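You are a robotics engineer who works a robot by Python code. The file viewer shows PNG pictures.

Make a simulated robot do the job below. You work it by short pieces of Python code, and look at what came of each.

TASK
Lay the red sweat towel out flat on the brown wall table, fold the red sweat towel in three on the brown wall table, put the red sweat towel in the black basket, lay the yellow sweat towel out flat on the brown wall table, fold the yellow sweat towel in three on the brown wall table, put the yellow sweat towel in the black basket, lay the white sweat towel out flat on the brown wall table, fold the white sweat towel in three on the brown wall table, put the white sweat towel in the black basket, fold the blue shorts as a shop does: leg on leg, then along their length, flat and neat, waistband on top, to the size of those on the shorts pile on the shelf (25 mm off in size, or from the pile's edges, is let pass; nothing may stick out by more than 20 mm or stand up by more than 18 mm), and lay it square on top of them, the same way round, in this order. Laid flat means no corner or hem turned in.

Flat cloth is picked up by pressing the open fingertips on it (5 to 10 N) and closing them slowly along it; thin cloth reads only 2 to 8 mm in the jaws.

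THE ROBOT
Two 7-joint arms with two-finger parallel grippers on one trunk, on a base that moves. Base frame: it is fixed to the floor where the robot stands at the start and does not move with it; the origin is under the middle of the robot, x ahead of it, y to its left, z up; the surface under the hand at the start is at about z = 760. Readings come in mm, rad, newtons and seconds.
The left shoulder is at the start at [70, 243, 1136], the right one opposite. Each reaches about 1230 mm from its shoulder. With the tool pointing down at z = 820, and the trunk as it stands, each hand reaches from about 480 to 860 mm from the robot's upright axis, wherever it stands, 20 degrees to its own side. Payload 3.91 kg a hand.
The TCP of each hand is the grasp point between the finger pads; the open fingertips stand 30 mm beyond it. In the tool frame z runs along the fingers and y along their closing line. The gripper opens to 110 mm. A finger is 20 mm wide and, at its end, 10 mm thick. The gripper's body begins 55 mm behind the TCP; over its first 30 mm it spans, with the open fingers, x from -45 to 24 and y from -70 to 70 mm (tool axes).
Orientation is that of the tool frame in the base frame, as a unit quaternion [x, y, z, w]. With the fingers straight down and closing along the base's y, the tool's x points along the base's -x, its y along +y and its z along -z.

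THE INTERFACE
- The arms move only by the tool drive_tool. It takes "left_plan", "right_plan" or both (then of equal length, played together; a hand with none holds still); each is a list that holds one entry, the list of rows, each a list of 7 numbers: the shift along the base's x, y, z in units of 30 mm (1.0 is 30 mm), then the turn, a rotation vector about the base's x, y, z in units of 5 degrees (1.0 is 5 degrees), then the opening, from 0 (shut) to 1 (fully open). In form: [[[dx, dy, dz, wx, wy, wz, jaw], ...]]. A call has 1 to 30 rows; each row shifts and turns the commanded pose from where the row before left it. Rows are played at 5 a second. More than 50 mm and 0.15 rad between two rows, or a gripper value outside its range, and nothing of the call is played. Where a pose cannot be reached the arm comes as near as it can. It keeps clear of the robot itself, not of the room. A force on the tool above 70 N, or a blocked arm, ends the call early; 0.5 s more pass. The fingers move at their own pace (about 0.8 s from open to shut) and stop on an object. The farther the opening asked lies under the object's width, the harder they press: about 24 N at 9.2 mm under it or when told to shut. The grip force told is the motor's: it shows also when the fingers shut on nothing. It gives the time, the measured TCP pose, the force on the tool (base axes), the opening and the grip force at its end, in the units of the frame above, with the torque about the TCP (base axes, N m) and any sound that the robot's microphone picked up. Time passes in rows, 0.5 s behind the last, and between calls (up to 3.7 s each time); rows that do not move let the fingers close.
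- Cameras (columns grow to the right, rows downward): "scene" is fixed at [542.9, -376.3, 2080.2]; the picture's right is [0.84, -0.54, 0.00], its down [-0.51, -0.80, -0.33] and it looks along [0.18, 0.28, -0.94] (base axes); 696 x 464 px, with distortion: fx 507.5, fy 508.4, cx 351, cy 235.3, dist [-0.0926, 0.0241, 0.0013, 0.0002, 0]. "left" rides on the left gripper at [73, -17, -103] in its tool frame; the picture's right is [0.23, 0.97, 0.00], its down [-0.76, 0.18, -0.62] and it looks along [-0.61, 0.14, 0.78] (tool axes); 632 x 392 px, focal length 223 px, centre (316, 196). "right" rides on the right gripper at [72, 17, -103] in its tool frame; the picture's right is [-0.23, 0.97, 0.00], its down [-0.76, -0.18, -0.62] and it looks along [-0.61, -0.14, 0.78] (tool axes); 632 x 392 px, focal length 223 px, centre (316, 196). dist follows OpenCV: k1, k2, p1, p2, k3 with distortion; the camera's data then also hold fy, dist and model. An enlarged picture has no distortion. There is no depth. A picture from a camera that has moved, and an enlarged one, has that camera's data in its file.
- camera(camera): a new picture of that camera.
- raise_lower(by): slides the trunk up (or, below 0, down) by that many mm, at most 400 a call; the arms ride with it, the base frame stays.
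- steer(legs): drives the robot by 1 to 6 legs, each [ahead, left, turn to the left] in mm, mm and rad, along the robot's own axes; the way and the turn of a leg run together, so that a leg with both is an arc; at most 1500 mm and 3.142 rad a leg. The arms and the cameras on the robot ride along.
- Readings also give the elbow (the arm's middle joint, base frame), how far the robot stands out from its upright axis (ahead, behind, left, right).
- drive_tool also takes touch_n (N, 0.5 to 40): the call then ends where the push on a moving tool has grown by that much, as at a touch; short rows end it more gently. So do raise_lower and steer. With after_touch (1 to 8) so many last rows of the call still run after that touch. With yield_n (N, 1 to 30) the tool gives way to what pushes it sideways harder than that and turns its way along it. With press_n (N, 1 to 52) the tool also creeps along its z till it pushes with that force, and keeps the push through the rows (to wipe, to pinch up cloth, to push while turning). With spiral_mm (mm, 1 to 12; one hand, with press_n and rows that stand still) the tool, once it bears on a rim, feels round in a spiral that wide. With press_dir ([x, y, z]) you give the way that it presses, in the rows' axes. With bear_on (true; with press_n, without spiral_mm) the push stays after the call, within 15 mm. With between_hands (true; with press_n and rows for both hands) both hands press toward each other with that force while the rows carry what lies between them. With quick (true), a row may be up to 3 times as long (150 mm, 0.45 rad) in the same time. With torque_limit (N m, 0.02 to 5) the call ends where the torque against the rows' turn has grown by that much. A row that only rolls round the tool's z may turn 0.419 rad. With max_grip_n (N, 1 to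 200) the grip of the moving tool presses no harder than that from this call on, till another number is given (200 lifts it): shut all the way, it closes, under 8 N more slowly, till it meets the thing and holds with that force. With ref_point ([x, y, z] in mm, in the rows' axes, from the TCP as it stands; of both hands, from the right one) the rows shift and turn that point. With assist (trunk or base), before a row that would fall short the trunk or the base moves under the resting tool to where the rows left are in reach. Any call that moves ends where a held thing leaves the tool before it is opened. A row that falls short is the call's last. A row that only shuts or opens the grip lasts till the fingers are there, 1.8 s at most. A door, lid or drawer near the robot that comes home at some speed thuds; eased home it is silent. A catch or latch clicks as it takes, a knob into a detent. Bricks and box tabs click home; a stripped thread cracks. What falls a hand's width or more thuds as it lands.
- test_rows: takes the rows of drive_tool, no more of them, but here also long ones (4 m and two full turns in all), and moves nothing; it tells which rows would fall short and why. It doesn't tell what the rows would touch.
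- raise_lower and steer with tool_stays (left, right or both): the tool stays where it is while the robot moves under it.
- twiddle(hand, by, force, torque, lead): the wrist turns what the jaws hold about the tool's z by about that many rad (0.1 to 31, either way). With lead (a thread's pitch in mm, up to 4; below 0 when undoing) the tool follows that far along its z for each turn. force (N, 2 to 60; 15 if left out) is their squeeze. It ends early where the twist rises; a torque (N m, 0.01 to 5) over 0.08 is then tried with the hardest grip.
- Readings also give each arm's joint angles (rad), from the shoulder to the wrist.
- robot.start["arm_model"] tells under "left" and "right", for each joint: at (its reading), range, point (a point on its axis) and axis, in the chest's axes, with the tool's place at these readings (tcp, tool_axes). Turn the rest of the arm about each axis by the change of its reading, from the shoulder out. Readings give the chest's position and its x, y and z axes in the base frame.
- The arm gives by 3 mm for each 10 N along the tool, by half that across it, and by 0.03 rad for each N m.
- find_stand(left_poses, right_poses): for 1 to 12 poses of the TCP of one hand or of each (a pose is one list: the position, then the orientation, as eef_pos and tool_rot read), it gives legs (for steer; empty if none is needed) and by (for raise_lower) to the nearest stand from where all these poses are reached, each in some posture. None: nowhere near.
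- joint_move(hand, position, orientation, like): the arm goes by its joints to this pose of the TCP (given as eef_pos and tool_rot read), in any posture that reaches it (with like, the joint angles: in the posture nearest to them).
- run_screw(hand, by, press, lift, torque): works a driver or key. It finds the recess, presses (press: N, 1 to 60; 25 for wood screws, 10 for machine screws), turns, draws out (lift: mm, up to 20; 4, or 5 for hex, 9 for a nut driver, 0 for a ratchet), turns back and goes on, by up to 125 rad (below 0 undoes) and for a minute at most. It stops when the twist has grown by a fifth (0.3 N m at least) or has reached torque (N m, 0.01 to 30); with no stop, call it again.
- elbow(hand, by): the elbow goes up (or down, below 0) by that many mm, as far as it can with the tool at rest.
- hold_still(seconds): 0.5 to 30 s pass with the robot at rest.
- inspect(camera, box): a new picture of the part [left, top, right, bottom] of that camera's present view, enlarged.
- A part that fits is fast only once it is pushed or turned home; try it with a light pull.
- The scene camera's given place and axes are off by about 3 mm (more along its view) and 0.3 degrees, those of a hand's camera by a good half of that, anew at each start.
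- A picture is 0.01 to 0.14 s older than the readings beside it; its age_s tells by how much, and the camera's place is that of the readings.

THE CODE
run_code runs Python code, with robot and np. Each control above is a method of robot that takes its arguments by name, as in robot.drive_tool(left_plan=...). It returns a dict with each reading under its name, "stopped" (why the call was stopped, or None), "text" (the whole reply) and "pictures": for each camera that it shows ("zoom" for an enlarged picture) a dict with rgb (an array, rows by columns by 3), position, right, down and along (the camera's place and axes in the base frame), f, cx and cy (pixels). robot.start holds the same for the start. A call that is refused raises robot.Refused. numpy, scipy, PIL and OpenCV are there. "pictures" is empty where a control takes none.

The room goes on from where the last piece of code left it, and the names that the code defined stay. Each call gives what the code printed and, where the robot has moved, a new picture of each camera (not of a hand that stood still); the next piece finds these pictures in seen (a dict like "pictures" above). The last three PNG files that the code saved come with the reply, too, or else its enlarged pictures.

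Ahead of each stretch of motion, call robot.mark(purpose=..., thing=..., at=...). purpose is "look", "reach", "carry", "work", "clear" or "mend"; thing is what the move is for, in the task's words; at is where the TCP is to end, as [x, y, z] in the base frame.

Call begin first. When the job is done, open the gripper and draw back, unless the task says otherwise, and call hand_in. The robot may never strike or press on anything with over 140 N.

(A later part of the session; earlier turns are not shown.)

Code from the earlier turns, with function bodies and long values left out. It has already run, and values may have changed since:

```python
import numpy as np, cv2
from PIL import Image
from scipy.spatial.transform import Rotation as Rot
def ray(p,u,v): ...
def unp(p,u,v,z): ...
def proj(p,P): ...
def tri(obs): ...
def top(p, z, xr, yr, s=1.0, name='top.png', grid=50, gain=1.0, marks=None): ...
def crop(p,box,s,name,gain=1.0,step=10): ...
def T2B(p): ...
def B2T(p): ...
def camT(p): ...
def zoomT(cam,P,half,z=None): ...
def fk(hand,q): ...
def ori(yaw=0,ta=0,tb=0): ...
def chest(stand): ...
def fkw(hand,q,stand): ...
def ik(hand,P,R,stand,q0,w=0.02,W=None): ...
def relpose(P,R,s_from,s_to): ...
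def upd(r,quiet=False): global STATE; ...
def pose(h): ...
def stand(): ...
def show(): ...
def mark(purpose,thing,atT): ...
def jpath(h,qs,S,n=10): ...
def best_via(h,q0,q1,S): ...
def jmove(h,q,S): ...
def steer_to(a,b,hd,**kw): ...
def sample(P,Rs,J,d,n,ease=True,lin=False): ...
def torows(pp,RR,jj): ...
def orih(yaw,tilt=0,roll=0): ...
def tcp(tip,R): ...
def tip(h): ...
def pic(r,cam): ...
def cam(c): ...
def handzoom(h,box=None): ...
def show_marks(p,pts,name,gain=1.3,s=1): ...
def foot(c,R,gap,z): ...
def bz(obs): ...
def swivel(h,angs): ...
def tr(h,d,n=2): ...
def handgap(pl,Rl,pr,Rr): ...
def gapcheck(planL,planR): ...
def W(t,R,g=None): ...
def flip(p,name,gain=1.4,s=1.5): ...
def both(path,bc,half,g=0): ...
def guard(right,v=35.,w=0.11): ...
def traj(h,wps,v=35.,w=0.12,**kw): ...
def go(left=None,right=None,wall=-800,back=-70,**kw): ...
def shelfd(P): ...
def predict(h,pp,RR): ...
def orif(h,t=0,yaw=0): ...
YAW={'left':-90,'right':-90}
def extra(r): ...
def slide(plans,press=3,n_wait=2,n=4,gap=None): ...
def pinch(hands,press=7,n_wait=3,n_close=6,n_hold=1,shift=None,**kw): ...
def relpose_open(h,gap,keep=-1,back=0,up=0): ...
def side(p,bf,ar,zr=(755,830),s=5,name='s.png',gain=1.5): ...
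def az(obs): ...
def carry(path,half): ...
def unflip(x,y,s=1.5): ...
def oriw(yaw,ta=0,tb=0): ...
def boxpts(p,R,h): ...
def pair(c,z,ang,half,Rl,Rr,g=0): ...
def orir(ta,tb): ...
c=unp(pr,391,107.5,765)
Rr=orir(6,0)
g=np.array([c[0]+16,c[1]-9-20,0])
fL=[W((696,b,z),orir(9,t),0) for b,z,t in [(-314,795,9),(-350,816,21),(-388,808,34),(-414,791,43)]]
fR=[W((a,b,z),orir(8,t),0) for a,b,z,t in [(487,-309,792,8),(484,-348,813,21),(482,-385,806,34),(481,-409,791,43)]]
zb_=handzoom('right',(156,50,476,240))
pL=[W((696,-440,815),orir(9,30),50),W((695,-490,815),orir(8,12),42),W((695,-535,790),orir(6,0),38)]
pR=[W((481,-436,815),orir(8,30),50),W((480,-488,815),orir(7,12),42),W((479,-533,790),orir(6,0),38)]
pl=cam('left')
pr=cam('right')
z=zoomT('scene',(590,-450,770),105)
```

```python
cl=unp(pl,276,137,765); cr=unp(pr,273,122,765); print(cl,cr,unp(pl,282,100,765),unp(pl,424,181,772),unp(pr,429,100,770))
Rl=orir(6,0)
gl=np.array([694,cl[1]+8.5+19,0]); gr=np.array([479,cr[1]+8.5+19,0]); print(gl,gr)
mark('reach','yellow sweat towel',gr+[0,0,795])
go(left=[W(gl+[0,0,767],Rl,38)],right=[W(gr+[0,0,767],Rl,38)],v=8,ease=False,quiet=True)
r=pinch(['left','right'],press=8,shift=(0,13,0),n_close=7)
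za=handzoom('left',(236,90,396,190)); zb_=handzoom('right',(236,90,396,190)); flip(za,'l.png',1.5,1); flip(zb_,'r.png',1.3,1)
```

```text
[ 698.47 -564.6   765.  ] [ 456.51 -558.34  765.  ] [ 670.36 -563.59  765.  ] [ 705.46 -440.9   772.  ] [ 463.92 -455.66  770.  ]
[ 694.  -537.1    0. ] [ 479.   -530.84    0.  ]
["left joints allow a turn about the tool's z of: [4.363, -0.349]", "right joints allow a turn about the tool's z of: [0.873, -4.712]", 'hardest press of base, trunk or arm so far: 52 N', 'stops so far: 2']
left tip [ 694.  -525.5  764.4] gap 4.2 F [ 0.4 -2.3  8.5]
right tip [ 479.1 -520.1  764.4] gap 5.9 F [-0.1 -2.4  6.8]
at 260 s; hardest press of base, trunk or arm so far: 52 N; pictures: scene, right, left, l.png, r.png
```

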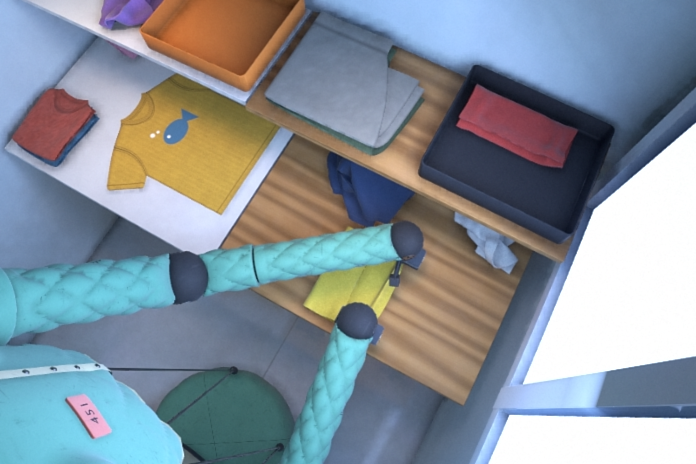

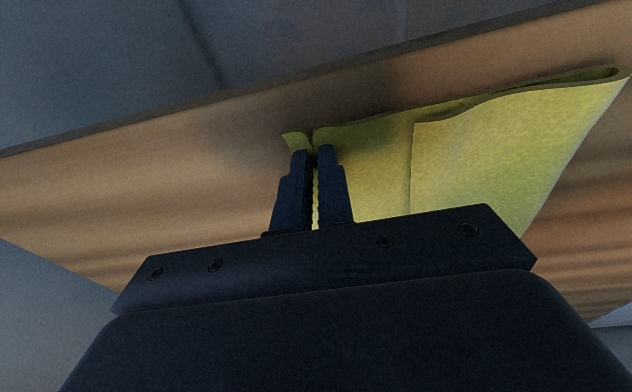

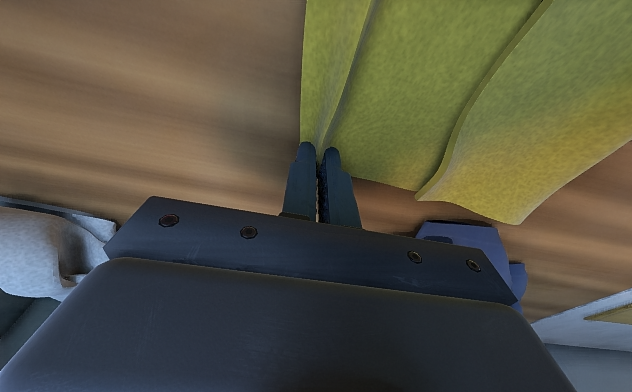

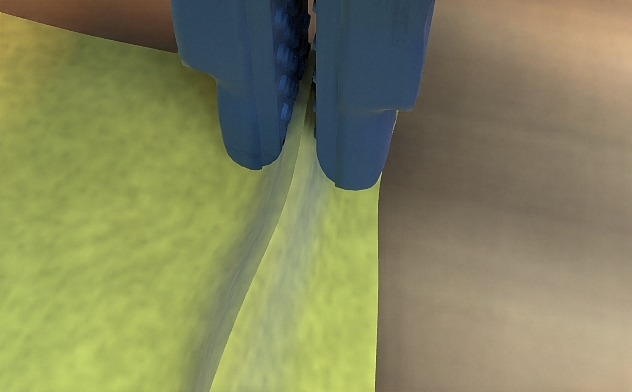

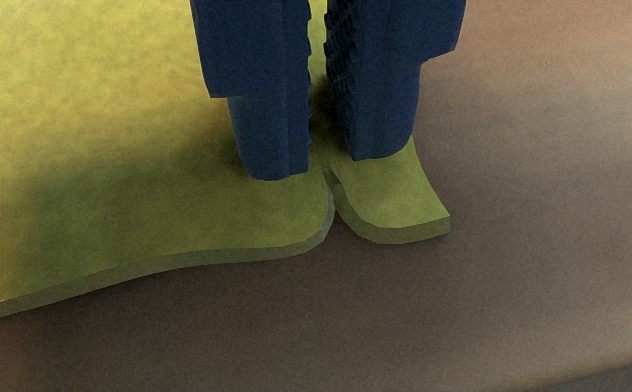

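```python
fL=[W((694,b,z),orir(7,t),0) for b,z,t in [(-505,794,-9),(-461,823,-23),(-423,813,-37),(-398,794,-47)]]
fR=[W((479,b,z),orir(6,t),0) for b,z,t in [(-501,792,-9),(-460,819,-23),(-423,811,-37),(-399,794,-47)]]
go(left=fL,right=fR,dry=True)
mark('work','yellow sweat towel',fR[-1][0])
r=go(left=fL,right=fR,v=15,w=0.09,tail=1,back=-85)
zb_=handzoom('right',(156,50,476,240)); flip(zb_,'r.png',1.3,1.3)
z=zoomT('scene',(590,-420,770),105); top(z,772,(430,780),(-560,-300),2.1,'top.png',20)
```

```text
right arm reaches b -619 elbow a [-46. -36. -23. -10.   2.  15.  29.]
left q min [ 0.23 -0.12 -0.79  1.14  0.22 -1.5   0.47] max [ 0.52  0.11 -0.44  1.5   0.86 -1.11  0.9 ] err [0. 0.] elbow end [224.  22. 950.] arm-shelf gap 46 lowest body z 804
right q min [-0.14  0.11 -0.73  1.75 -0.71 -1.99  0.12] max [ 0.01  0.19 -0.21  1.99  0.1  -1.67  0.34] err [0. 0.] elbow end [  29. -519.  926.] arm-shelf gap 242 lowest body z 805
rows 10
every row is in reach
t 261.6 stopped stopped in row 4 (right hand): the held thing left the tool; the commanded pose is now the measured one stand [ -41.9 -231.6   -7.5 1465.7]
  l tcp [ 690.3 -500.3  819.6] z [ 0.12 -0.14 -0.98] y [-0.    0.99 -0.15] gap 4.2 g 24.2 F [0.2 0.2 0.3] elb [ 321.  -97. 1000.] q [ 0.48 -0.06 -0.74  1.28  0.27 -1.48  0.87]
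  r tcp [ 476.  -496.5  818.1] z [ 0.11 -0.15 -0.98] y [ 0.    0.99 -0.15] gap 0.0 g 16.2 F [-0.1 -0.  -0.3] elb [ -42. -564.  931.] q [-0.12  0.18 -0.29  1.97 -0.04 -1.72  0.17]
["left joints allow a turn about the tool's z of: [4.363, -0.524]", "right joints allow a turn about the tool's z of: [0.873, -4.712]", 'hardest press of base, trunk or arm so far: 52 N', 'stops so far: 2', 'stopped in row 4 (right hand): the held thing left the tool; the commanded pose is now the measured one']
at 262 s; hardest press of base, trunk or arm so far: 52 N; pictures: scene, right, left, r.png, top.png
```

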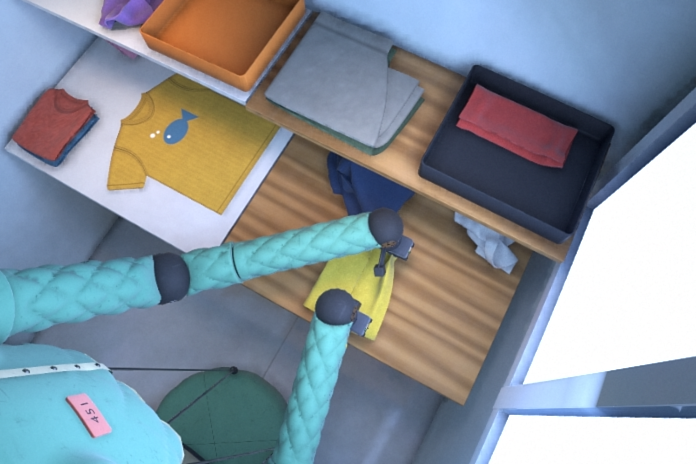

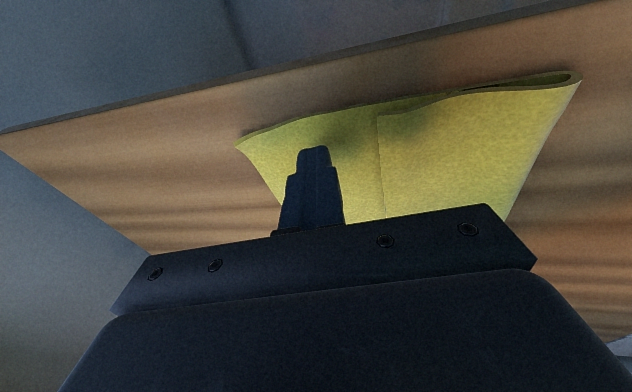

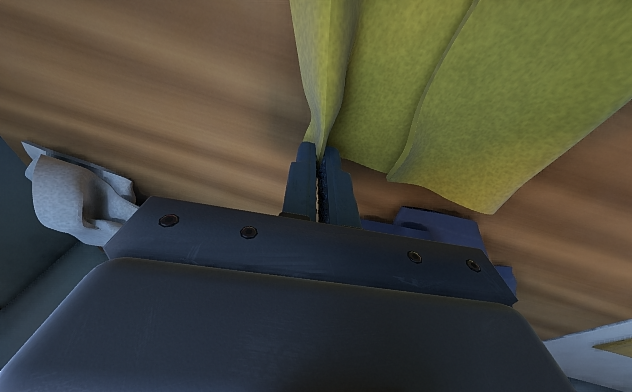

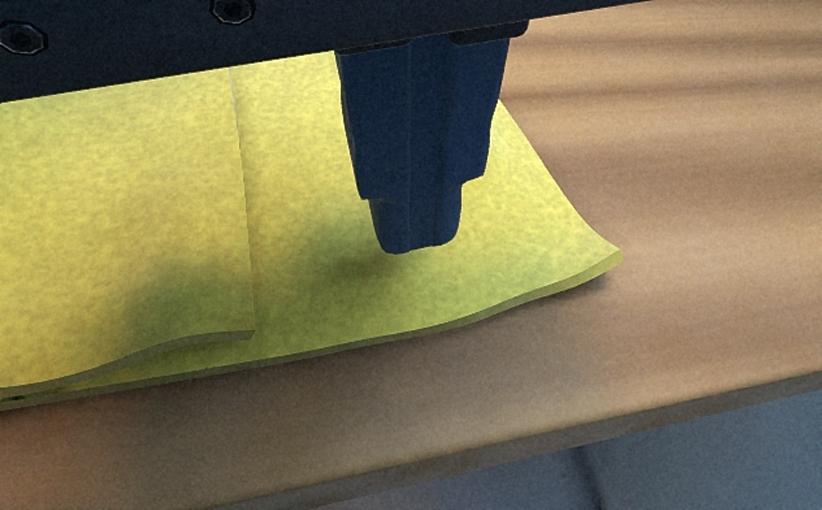

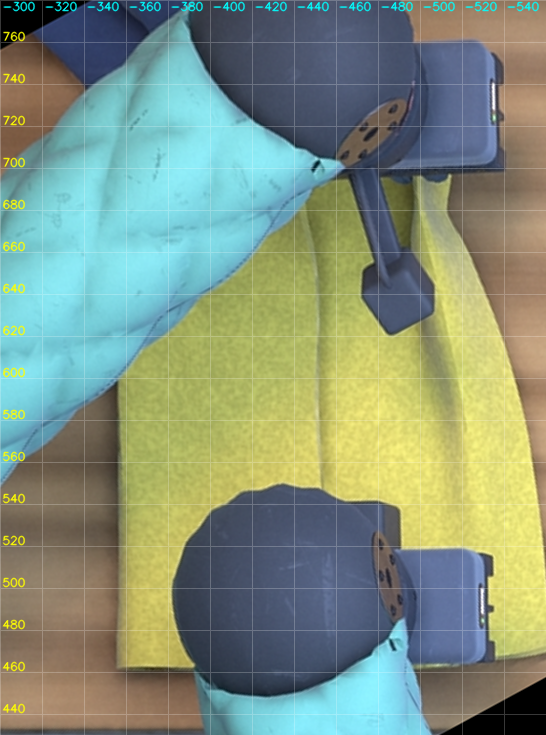

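```python
import inspect as _i
show()
```

```text
t 261.6 stopped stopped in row 4 (right hand): the held thing left the tool; the commanded pose is now the measured one stand [ -41.9 -231.6   -7.5 1465.7]
  l tcp [ 690.3 -500.3  819.6] z [ 0.12 -0.14 -0.98] y [-0.    0.99 -0.15] gap 4.2 g 24.2 F [0.2 0.2 0.3] elb [ 321.  -97. 1000.] q [ 0.48 -0.06 -0.74  1.28  0.27 -1.48  0.87]
  r tcp [ 476.  -496.5  818.1] z [ 0.11 -0.15 -0.98] y [ 0.    0.99 -0.15] gap 0.0 g 16.2 F [-0.1 -0.  -0.3] elb [ -42. -564.  931.] q [-0.12  0.18 -0.29  1.97 -0.04 -1.72  0.17]
at 262 s; hardest press of base, trunk or arm so far: 52 N; pictures: none, as the robot has not moved
```

```python
pr=cam('right'); ps=zoomT('scene',(560,-480,765),90)
Image.fromarray(cv2.resize(pr['rgb'],None,fx=2,fy=2,interpolation=cv2.INTER_CUBIC)).save('r.png')
top(pr,765,(430,600),(-620,-420),s=4,name='t1.png',grid=20,gain=1.1)
top(ps,765,(420,760),(-660,-280),s=2.5,name='t2.png',grid=20,gain=1.1);
```

```text
at 262 s; hardest press of base, trunk or arm so far: 52 N; pictures: r.png, t1.png, t2.png
```

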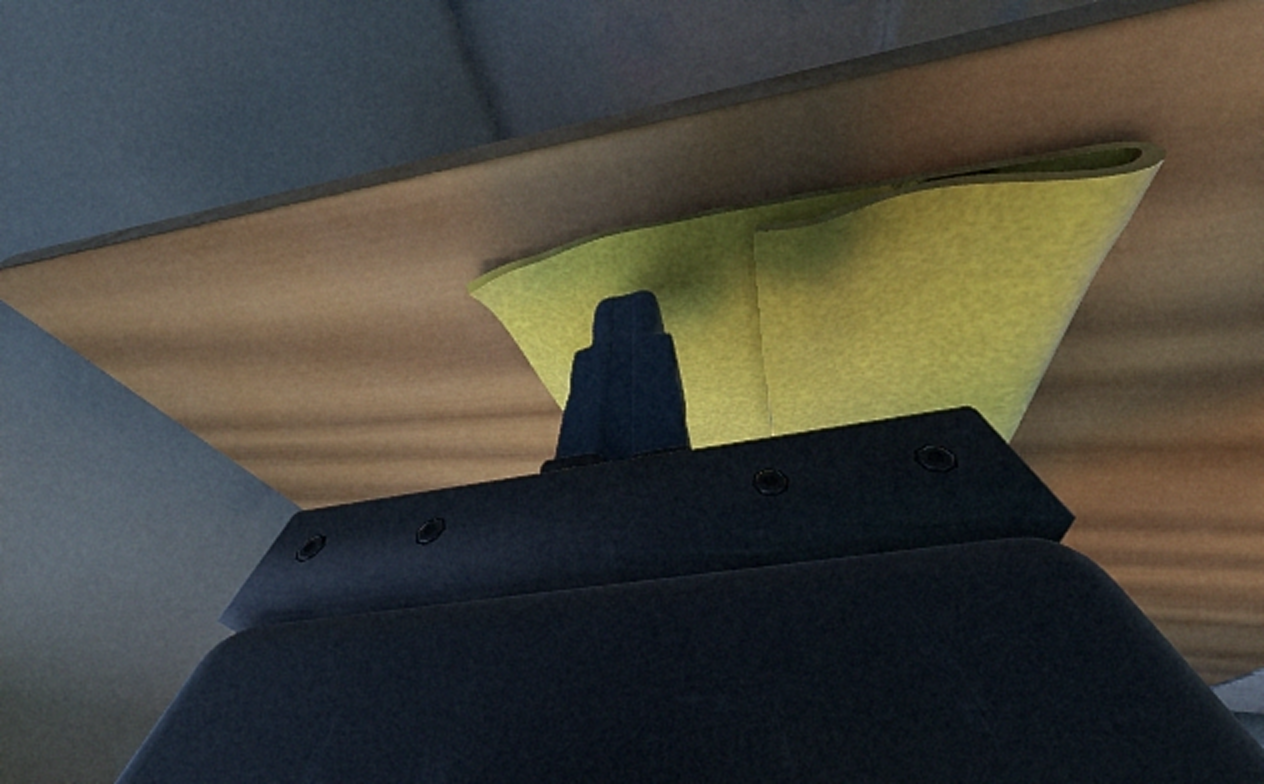

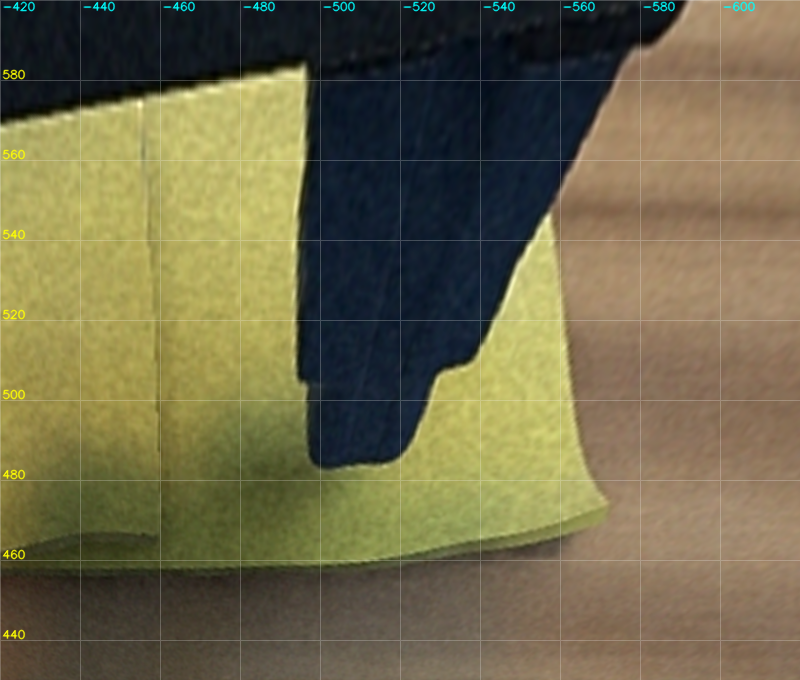

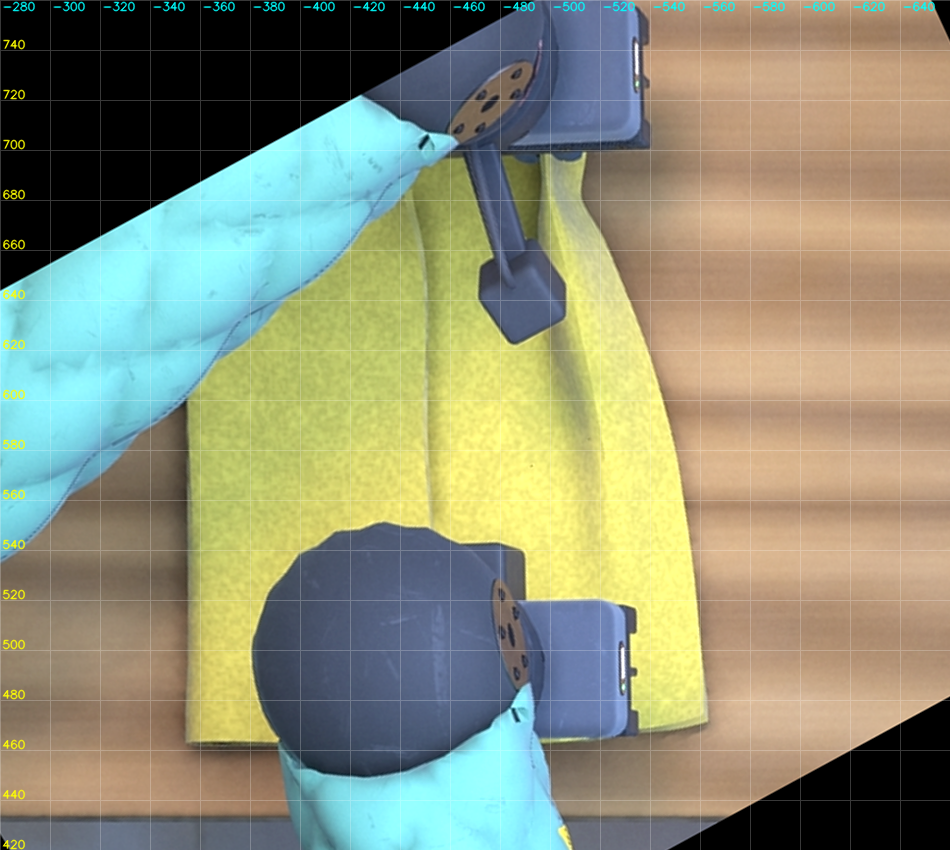

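```python
mark('mend','yellow sweat towel',(484,-531,796))
R0=orir(6,0)
go(right=[W((483,-522,790),orir(6,-3),40),W((484,-531,776),R0,43),W((484,-531,767),R0,43)],v=12,w=0.09,tail=1,back=-85)
pinch('right',press=8,shift=(0,14,0),n_close=7)
z=handzoom('right'); Image.fromarray(z['rgb']).save('z.png')
```

```text
t 263.2 stopped None stand [ -41.9 -231.6   -7.5 1465.7]
  l tcp [ 690.2 -499.8  819.6] z [ 0.12 -0.14 -0.98] y [-0.    0.99 -0.15] gap 4.2 g 23.7 F [0.1 0.2 0.2] elb [ 320.  -97. 1000.] q [ 0.48 -0.06 -0.74  1.28  0.27 -1.48  0.87]
  r tcp [ 481.  -530.8  797.9] z [ 0.1   0.   -0.99] y [0. 1. 0.] gap 41.2 g 0.0 F [-0.2  0.1  0. ] elb [ -47. -573.  933.] q [-0.13  0.19 -0.18  1.93  0.15 -1.65  0.1 ]
["right joints allow a turn about the tool's z of: [0.873, -4.538]", 'hardest press of base, trunk or arm so far: 52 N', 'stops so far: 2']
right tip [ 484.4 -517.1  764.2] gap 8.1 F [ 0.2 -2.7  9.1]
at 266 s; hardest press of base, trunk or arm so far: 52 N; pictures: scene, right, z.png
```

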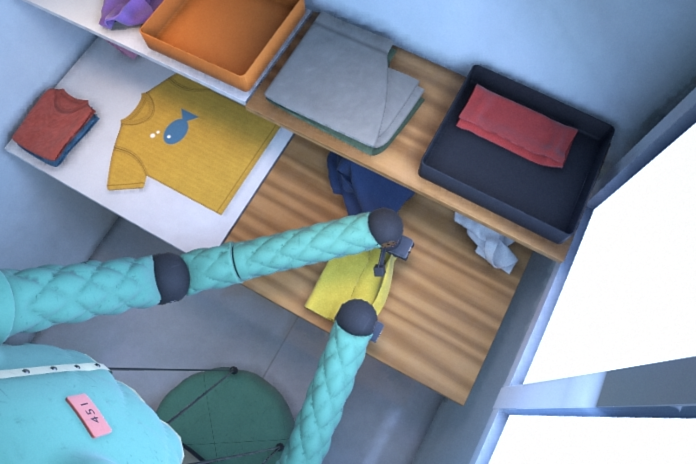

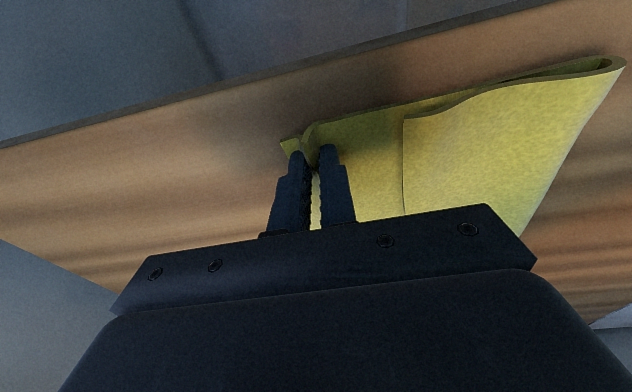

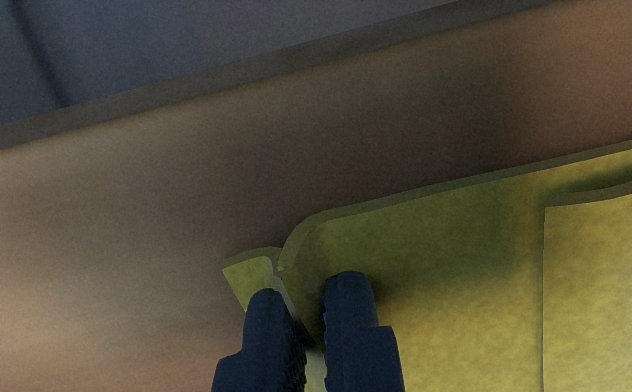

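```python
mark('work','yellow sweat towel',(481,-500,820))
go(right=[W((484,-517,770),orir(6,0),0),W((483,-512,780),orir(6,-4),0),W((481,-502,791),orir(6,-9),0)],v=6,w=0.06,tail=1,back=-85)
z=handzoom('right'); Image.fromarray(z['rgb']).save('z.png')
```

```text
t 267.5 stopped None stand [ -41.9 -231.6   -7.5 1465.7]
  l tcp [ 690.3 -499.9  819.6] z [ 0.12 -0.14 -0.98] y [-0.    0.99 -0.15] gap 4.2 g 23.4 F [0.1 0.2 0.3] elb [ 320.  -97. 1000.] q [ 0.48 -0.06 -0.74  1.28  0.27 -1.48  0.87]
  r tcp [ 477.4 -497.   817.2] z [ 0.1  -0.15 -0.98] y [ 0.    0.99 -0.15] gap 4.8 g 23.5 F [-0.  -0.1  0. ] elb [ -40. -563.  931.] q [-0.11  0.18 -0.29  1.97 -0.04 -1.72  0.17]
["right joints allow a turn about the tool's z of: [0.873, -4.712]", 'hardest press of base, trunk or arm so far: 52 N', 'stops so far: 2']
at 268 s; hardest press of base, trunk or arm so far: 52 N; pictures: scene, right, z.png
```

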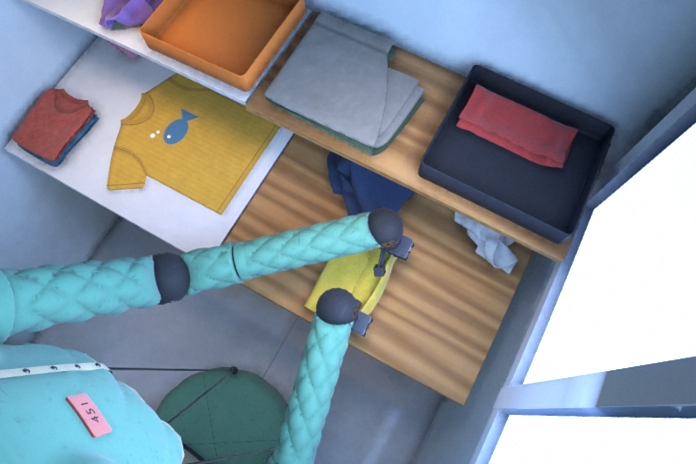

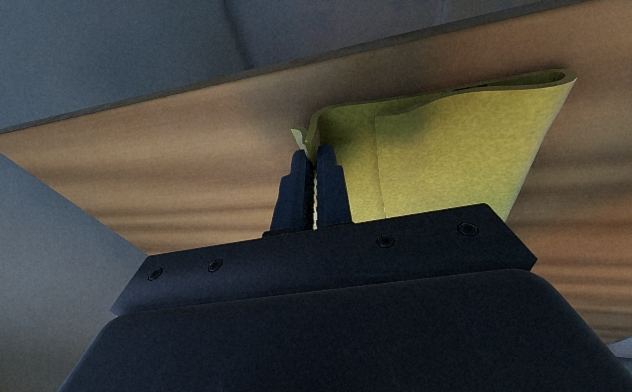

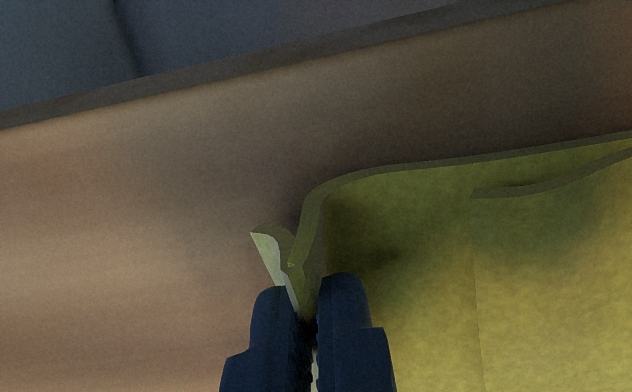

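```python
mark('work','yellow sweat towel',(480,-377,815))
L=[W((694,b,z),orir(7,r),0) for b,z,r in [(-485,809,-15),(-461,822,-23),(-423,813,-37),(-398,794,-47)]]
Rr=[W((481,b,z),orir(6,r),0) for b,z,r in [(-483,807,-15),(-459,819,-23),(-422,811,-37),(-398,794,-47)]]
go(left=L,right=Rr,v=15,w=0.09,tail=1,back=-85)
zs=zoomT('scene',(580,-420,765),80); Image.fromarray(zs['rgb']).save('zs.png')
```

```text
t 271.2 stopped None stand [ -41.9 -231.6   -7.5 1465.8]
  l tcp [ 690.1 -376.2  814.5] z [ 0.12 -0.73 -0.68] y [-0.    0.68 -0.73] gap 4.2 g 23.8 F [0.2 0.4 0.6] elb [223.  17. 949.] q [ 0.24  0.1  -0.43  1.47  0.86 -1.12  0.47]
  r tcp [ 477.2 -375.7  811.4] z [ 0.1  -0.72 -0.68] y [ 0.    0.69 -0.73] gap 4.8 g 23.1 F [ 0.1 -0.   0.1] elb [  -9. -445.  925.] q [-0.08 -0.03 -0.56  1.74 -0.89 -1.85  0.22]
["left joints allow a turn about the tool's z of: [3.84, -0.524]", "right joints allow a turn about the tool's z of: [0.524, -3.316]", 'hardest press of base, trunk or arm so far: 52 N', 'stops so far: 2']
at 271 s; hardest press of base, trunk or arm so far: 52 N; pictures: scene, right, left, zs.png
```

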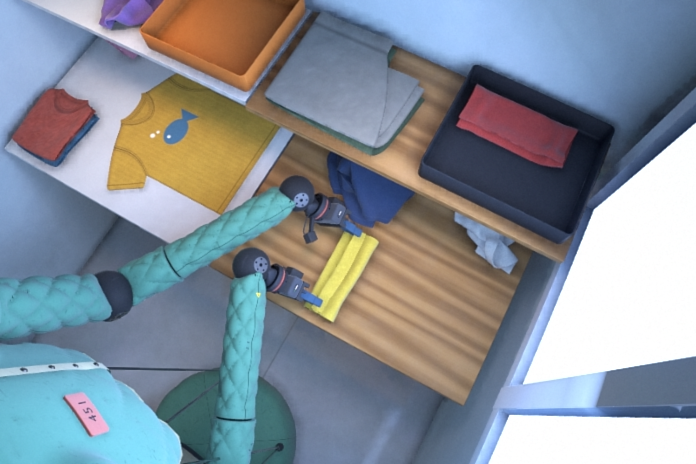

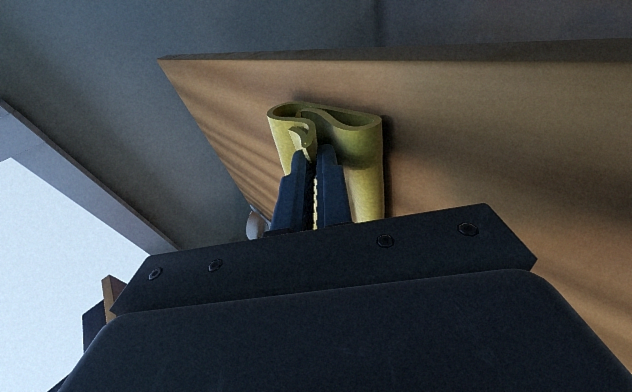

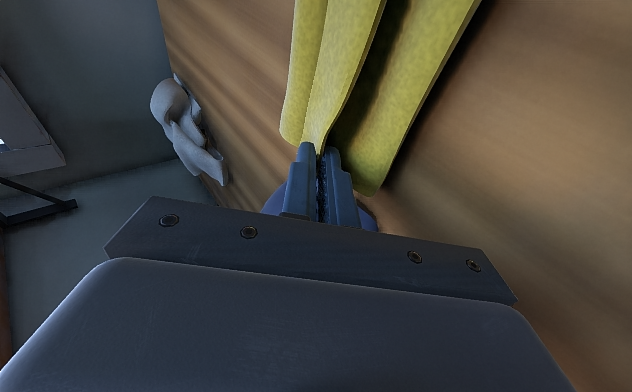

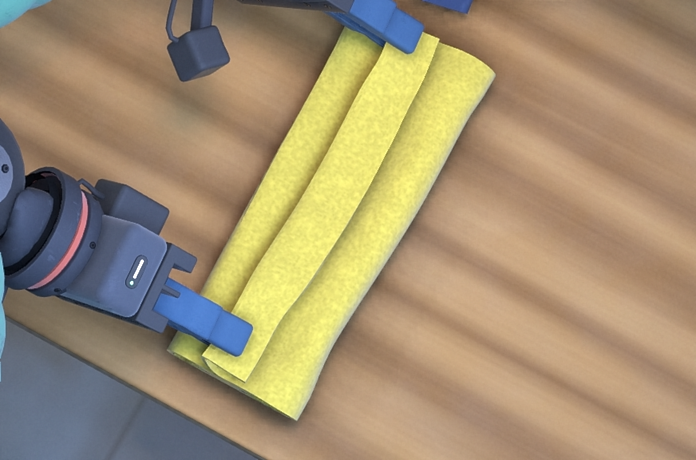

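```python
top(zs,775,(440,740),(-520,-300),s=3,name='t2.png',grid=20,gain=1.0)
z=handzoom('right',(226,70,426,190)); Image.fromarray(np.clip(z['rgb']*1.4,0,255).astype(np.uint8)).save('z.png')
```

```text
at 271 s; hardest press of base, trunk or arm so far: 52 N; pictures: t2.png, z.png
```

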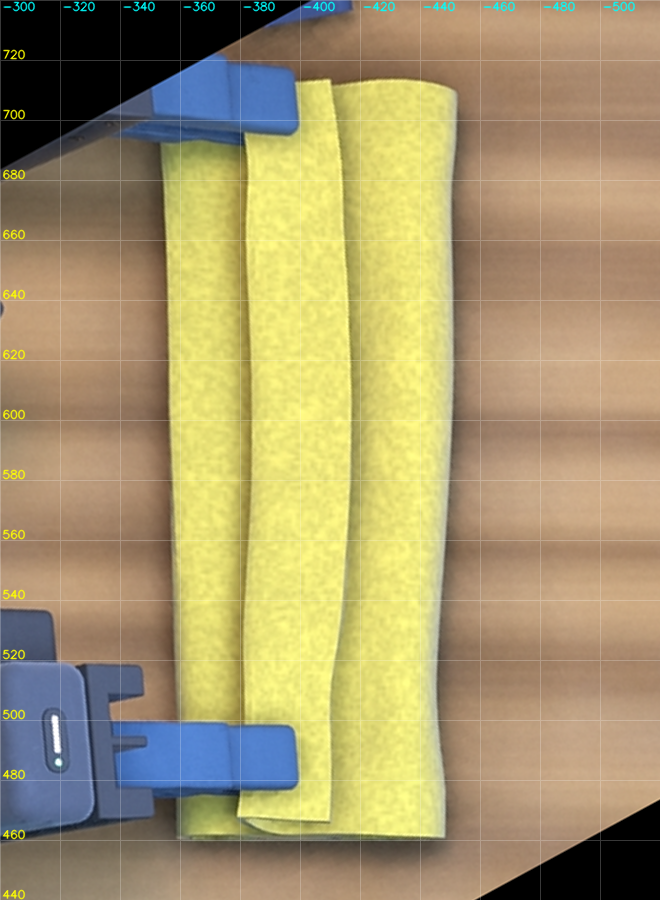

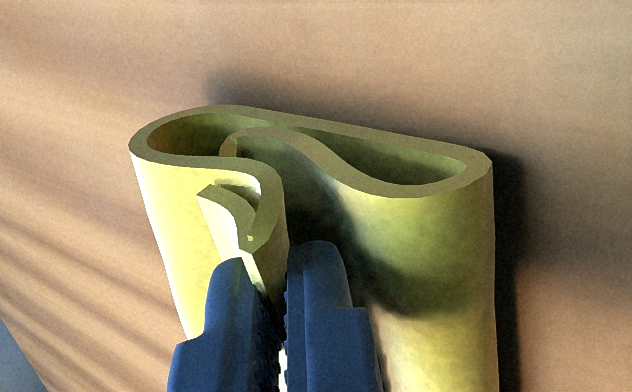

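```python
mark('clear','yellow sweat towel',(480,-350,850))
wp={}
for h,a,ta in (('left',694,7),('right',481,6)):
    R=orir(ta,-47); p=tcp((a,-406,793),R)
    po=p-R[:,1]*18
    wp[h]=[(p,R,0),(po,R,40),(po+np.array([0,14,10]),R,40),(po+np.array([0,30,34]),orir(ta,-36),44)]
go(left=wp['left'],right=wp['right'],dry=True,v=10,w=0.09,tail=1,back=-85)
print([np.round(w[0]) for w in wp['right']])
```

```text
right arm reaches b -510 elbow a [-13. -12. -11. -13. -15. -17.]
left q min [ 0.23  0.08 -0.49  1.46  0.68 -1.29  0.47] max [ 0.27  0.13 -0.44  1.58  0.85 -1.11  0.64] err [0. 0.] elbow end [244.  30. 957.] arm-shelf gap 54 lowest body z 803
right q min [-0.1  -0.06 -0.56  1.74 -0.89 -1.89  0.13] max [-0.08 -0.   -0.52  1.88 -0.77 -1.85  0.2 ] err [0. 0.] elbow end [ -17. -427.  926.] arm-shelf gap 242 lowest body z 804
rows 11
every row is in reach
[array([ 478., -384.,  813.]), array([ 478., -396.,  827.]), array([ 478., -382.,  837.]), array([ 478., -366.,  861.])]
at 271 s; hardest press of base, trunk or arm so far: 52 N; pictures: scene
```

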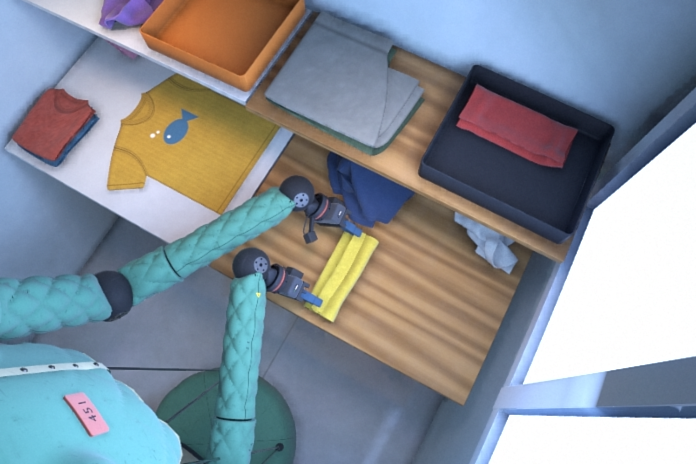

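```python
go(left=wp['left'],right=wp['right'],v=8,w=0.09,tail=1,back=-85)
zs=zoomT('scene',(580,-420,765),80)
top(zs,775,(440,740),(-520,-300),s=3,name='t2.png',grid=20,gain=1.0);
```

```text
t 274.1 stopped None stand [ -41.9 -231.6   -7.5 1466.2]
  l tcp [ 689.  -366.2  861. ] z [ 0.12 -0.59 -0.8 ] y [ 0.    0.81 -0.59] gap 43.4 g 0.0 F [0.2 0.4 0.3] elb [245.  30. 958.] q [ 0.28  0.14 -0.49  1.59  0.68 -1.28  0.65]
  r tcp [ 477.5 -365.8  857.6] z [ 0.1  -0.58 -0.81] y [-0.    0.81 -0.59] gap 42.6 g 0.0 F [-0.  -0.1 -0.2] elb [ -25. -402.  930.] q [-0.12 -0.11 -0.48  1.88 -0.82 -1.83  0.09]
["left joints allow a turn about the tool's z of: [6.283, -0.873]", "right joints allow a turn about the tool's z of: [0.0, -3.316]", 'hardest press of base, trunk or arm so far: 52 N', 'stops so far: 2']
at 274 s; hardest press of base, trunk or arm so far: 52 N; pictures: scene, right, left, t2.png
```

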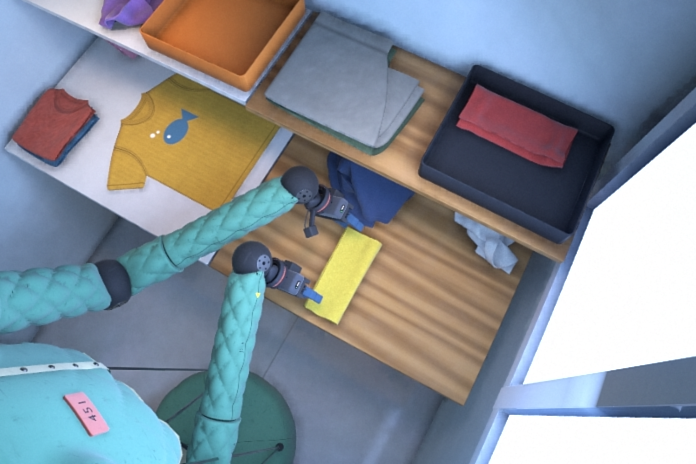

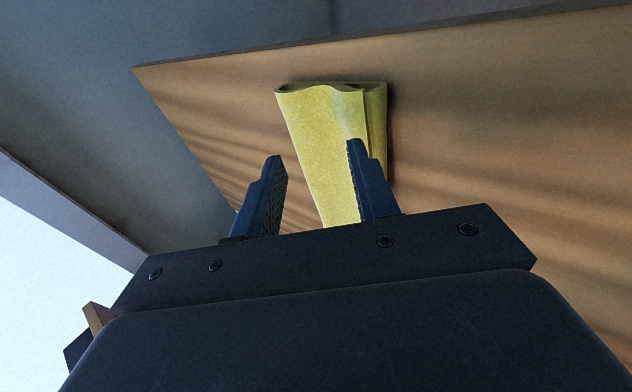

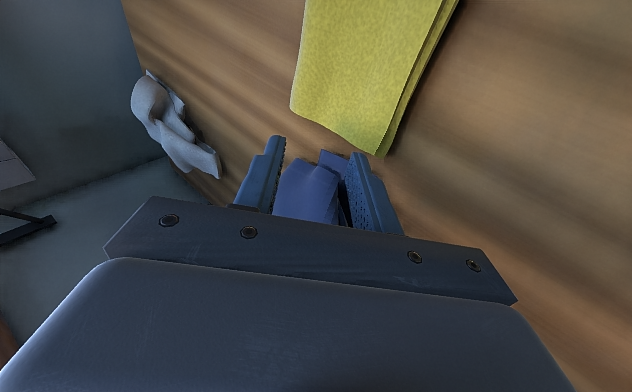

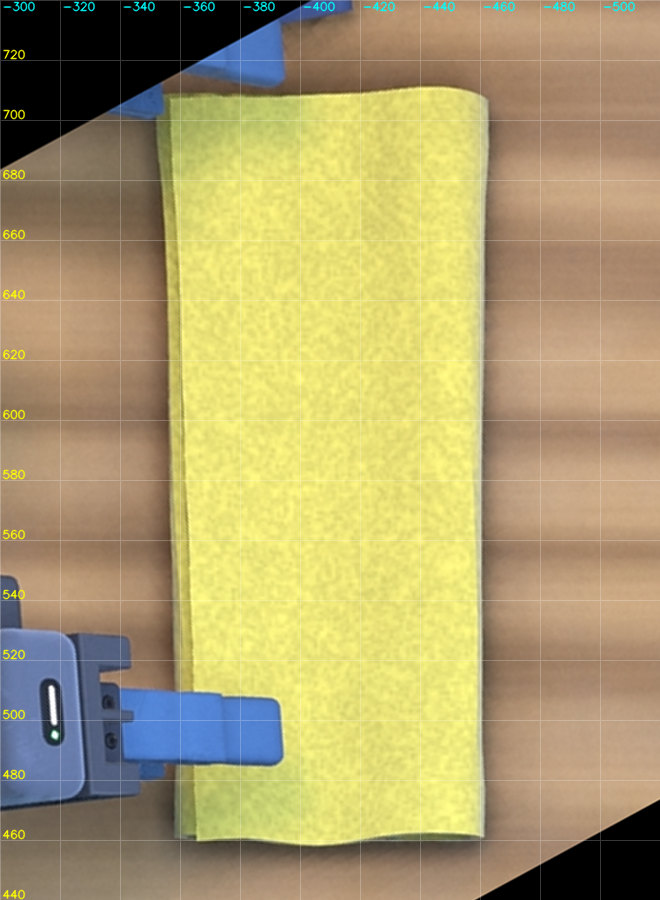

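```python
print(YAW)
Rl=orif('left',0); Rr=orif('right',0)
L=[W((680,-400,850),Rot.from_euler('z',-40,degrees=True).as_matrix()@orir(5,-18),50),W((672,-408,815),Rl,54),W((672,-408,786),Rl,54)]
Rw=[W((488,-400,850),Rot.from_euler('z',-40,degrees=True).as_matrix()@orir(5,-18),50),W((497,-408,815),Rr,54),W((497,-408,786),Rr,54)]
go(left=L,right=Rw,dry=True,v=25,w=0.13)
```

```text
{'left': -90, 'right': -90}
right arm reaches b -444 elbow a [-21. -15.  -9.  -2.   5.  12.  19.  22.  24.  26.  26.  26.  24.  21.
  17.  13.]
left q min [ 0.29  0.14 -1.1   1.35  0.68 -1.62 -0.5 ] max [ 0.68  0.22 -0.51  1.57  0.77 -1.31  0.62] err [0. 0.] elbow end [ 414.   32. 1056.] arm-shelf gap -9 lowest body z 870
right q min [-0.13 -0.39 -0.46  1.86 -0.81 -1.92  0.11] max [-0.07 -0.12  0.02  1.91 -0.39 -1.74  1.31] err [0. 0.] elbow end [  12. -279.  963.] arm-shelf gap 173 lowest body z 870
rows 17
right hand would fall short: row 6, 7, 8, 9, 10, 11, 12 (row 6: the arm would meet the robot's body; short by 4.0 mm and 0.105 rad; another posture of the arm reaches the last pose; with assist the robot looks for a place from which the rows are in reach)
at 274 s; hardest press of base, trunk or arm so far: 52 N; pictures: scene
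```

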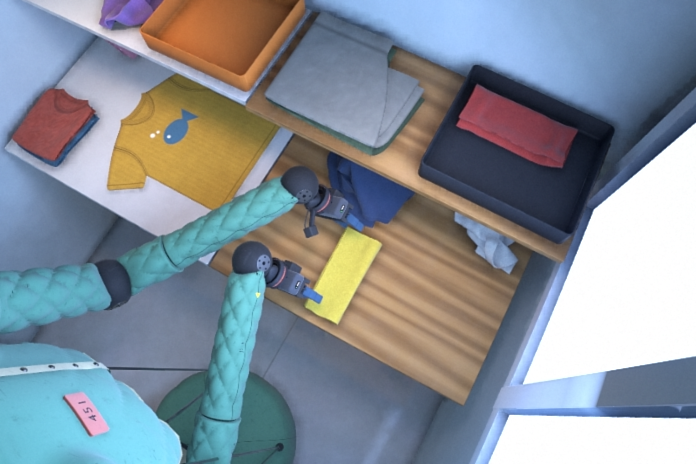

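```python
for yw,tb in ((-15,-5),(-30,0)):
    L=[W((684,-400,832),ori(yw,7,tb),50),W((674,-408,812),ori(-70,3,0),54),W((672,-408,800),Rl,54),W((672,-408,786),Rl,54)]
    Rw=[W((484,-404,832),ori(yw,5,tb),50),W((495,-408,812),ori(-70,3,0),54),W((497,-408,800),Rr,54),W((497,-408,786),Rr,54)]
    go(left=L,right=Rw,dry=True,v=25,w=0.13)
```

```text
right arm reaches b -467 elbow a [-31. -34. -36. -37. -36. -34. -30. -25. -20. -15. -11.  -8.  -5.  -3.
   1.   7.  12.  13.]
left q min [ 0.29  0.13 -1.1   1.35  0.37 -1.61 -0.5 ] max [ 0.67  0.21 -0.51  1.58  0.68 -1.31  0.67] err [0. 0.] elbow end [ 414.   32. 1056.] arm-shelf gap 38 lowest body z 869
right q min [-0.17 -0.39 -0.45  1.86 -0.78 -1.83  0.09] max [-0.1  -0.12  0.03  2.01 -0.36 -1.73  1.3 ] err [0. 0.] elbow end [  13. -277.  964.] arm-shelf gap 202 lowest body z 870
rows 18
every row is in reach
right arm reaches b -467 elbow a [-30. -33. -34. -34. -33. -32. -29. -25. -19. -15. -11.  -7.  -4.   1.
   7.  12.  13.]
left q min [ 0.29  0.14 -1.1   1.35  0.4  -1.65 -0.5 ] max [ 0.67  0.21 -0.51  1.58  0.68 -1.31  0.64] err [0. 0.] elbow end [ 415.   33. 1057.] arm-shelf gap 32 lowest body z 869
right q min [-0.17 -0.39 -0.45  1.86 -0.79 -1.83  0.1 ] max [-0.1  -0.12  0.03  2.02 -0.34 -1.73  1.3 ] err [0. 0.] elbow end [  13. -277.  964.] arm-shelf gap 202 lowest body z 869
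rows 18
every row is in reach
at 274 s; hardest press of base, trunk or arm so far: 52 N; pictures: scene
```

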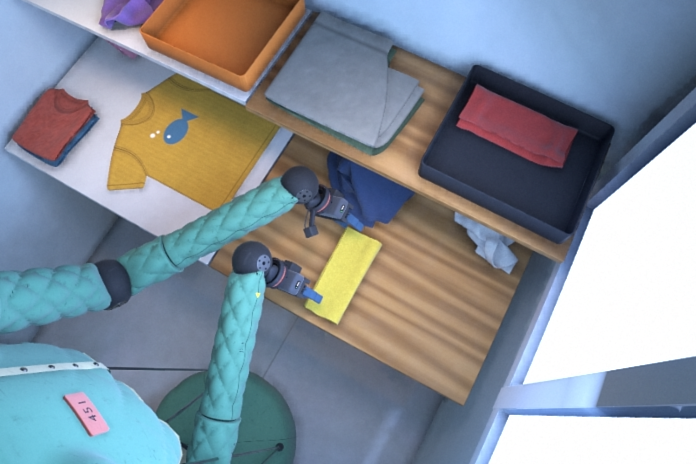

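```python
mark('reach','yellow sweat towel',(584,-408,810))
L=[W((684,-400,832),ori(-15,7,-5),50),W((674,-408,812),ori(-70,3,0),54),W((672,-408,798),Rl,54),W((672,-408,779),Rl,54)]
Rw=[W((484,-404,832),ori(-15,5,-5),50),W((495,-408,812),ori(-70,3,0),54),W((497,-408,798),Rr,54),W((497,-408,779),Rr,54)]
go(left=L,right=Rw,v=25,w=0.13,tail=1)
```

```text
t 278.4 stopped None stand [ -41.9 -231.6   -7.5 1466.1]
  l tcp [ 671.4 -407.9  809.5] z [-0. -0. -1.] y [ 1. -0. -0.] gap 53.5 g 0.2 F [ 0.4 -0.1  0.4] elb [ 410.   27. 1053.] q [ 0.66  0.2  -1.12  1.37  0.66 -1.53 -0.48]
  r tcp [ 495.8 -407.   806.1] z [ 0.  0. -1.] y [1. 0. 0.] gap 53.8 g 0.0 F [-0.  -0.2  0.5] elb [ -13. -415.  928.] q [-0.1  -0.11 -0.18  1.88 -0.13 -1.78  1.58]
["left joints allow a turn about the tool's z of: [2.793, -2.618]", "right joints allow a turn about the tool's z of: [0.0, -6.283]", 'hardest press of base, trunk or arm so far: 52 N', 'stops so far: 2']
at 278 s; hardest press of base, trunk or arm so far: 52 N; pictures: scene, right, left
```

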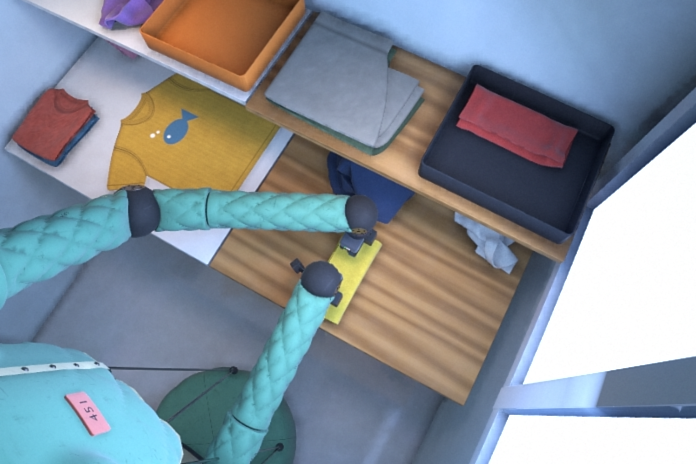

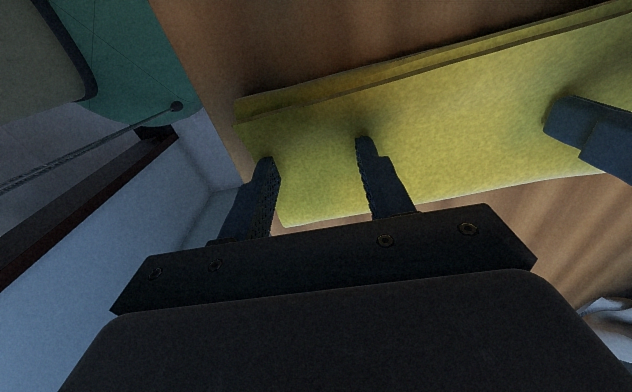

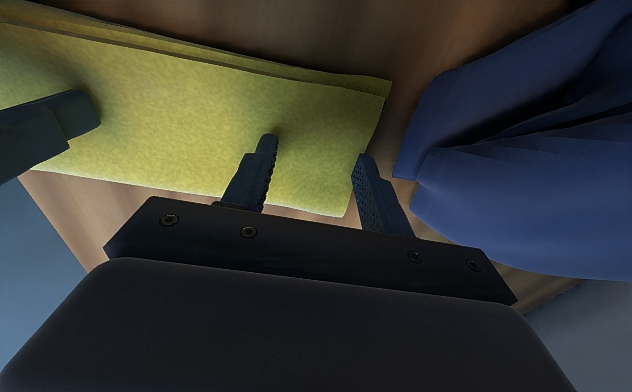

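```python
go(left=[W((668,-408,774),Rl,54)],right=[W((496,-408,774),Rr,54)],v=6,quiet=True)
mark('reach','yellow sweat towel',(582,-408,800))
pinch(['left','right'],press=9,shift={'left':(-14,0,0),'right':(14,0,0)},n_close=7)
for h in ('left','right'):
    z=handzoom(h,(166,20,466,206)); Image.fromarray(np.clip(z['rgb']*1.4,0,255).astype(np.uint8)).save('z%s.png'%h)
```

```text
["left joints allow a turn about the tool's z of: [2.793, -2.618]", "right joints allow a turn about the tool's z of: [0.0, -6.283]", 'hardest press of base, trunk or arm so far: 52 N', 'stops so far: 2']
left tip [ 653.5 -408.8  770. ] gap 11.2 F [0.3 0.7 9.3]
right tip [ 509.4 -407.3  769.7] gap 14.3 F [-1.6 -0.6  9.3]
at 282 s; hardest press of base, trunk or arm so far: 52 N; pictures: scene, right, left, zleft.png, zright.png
```

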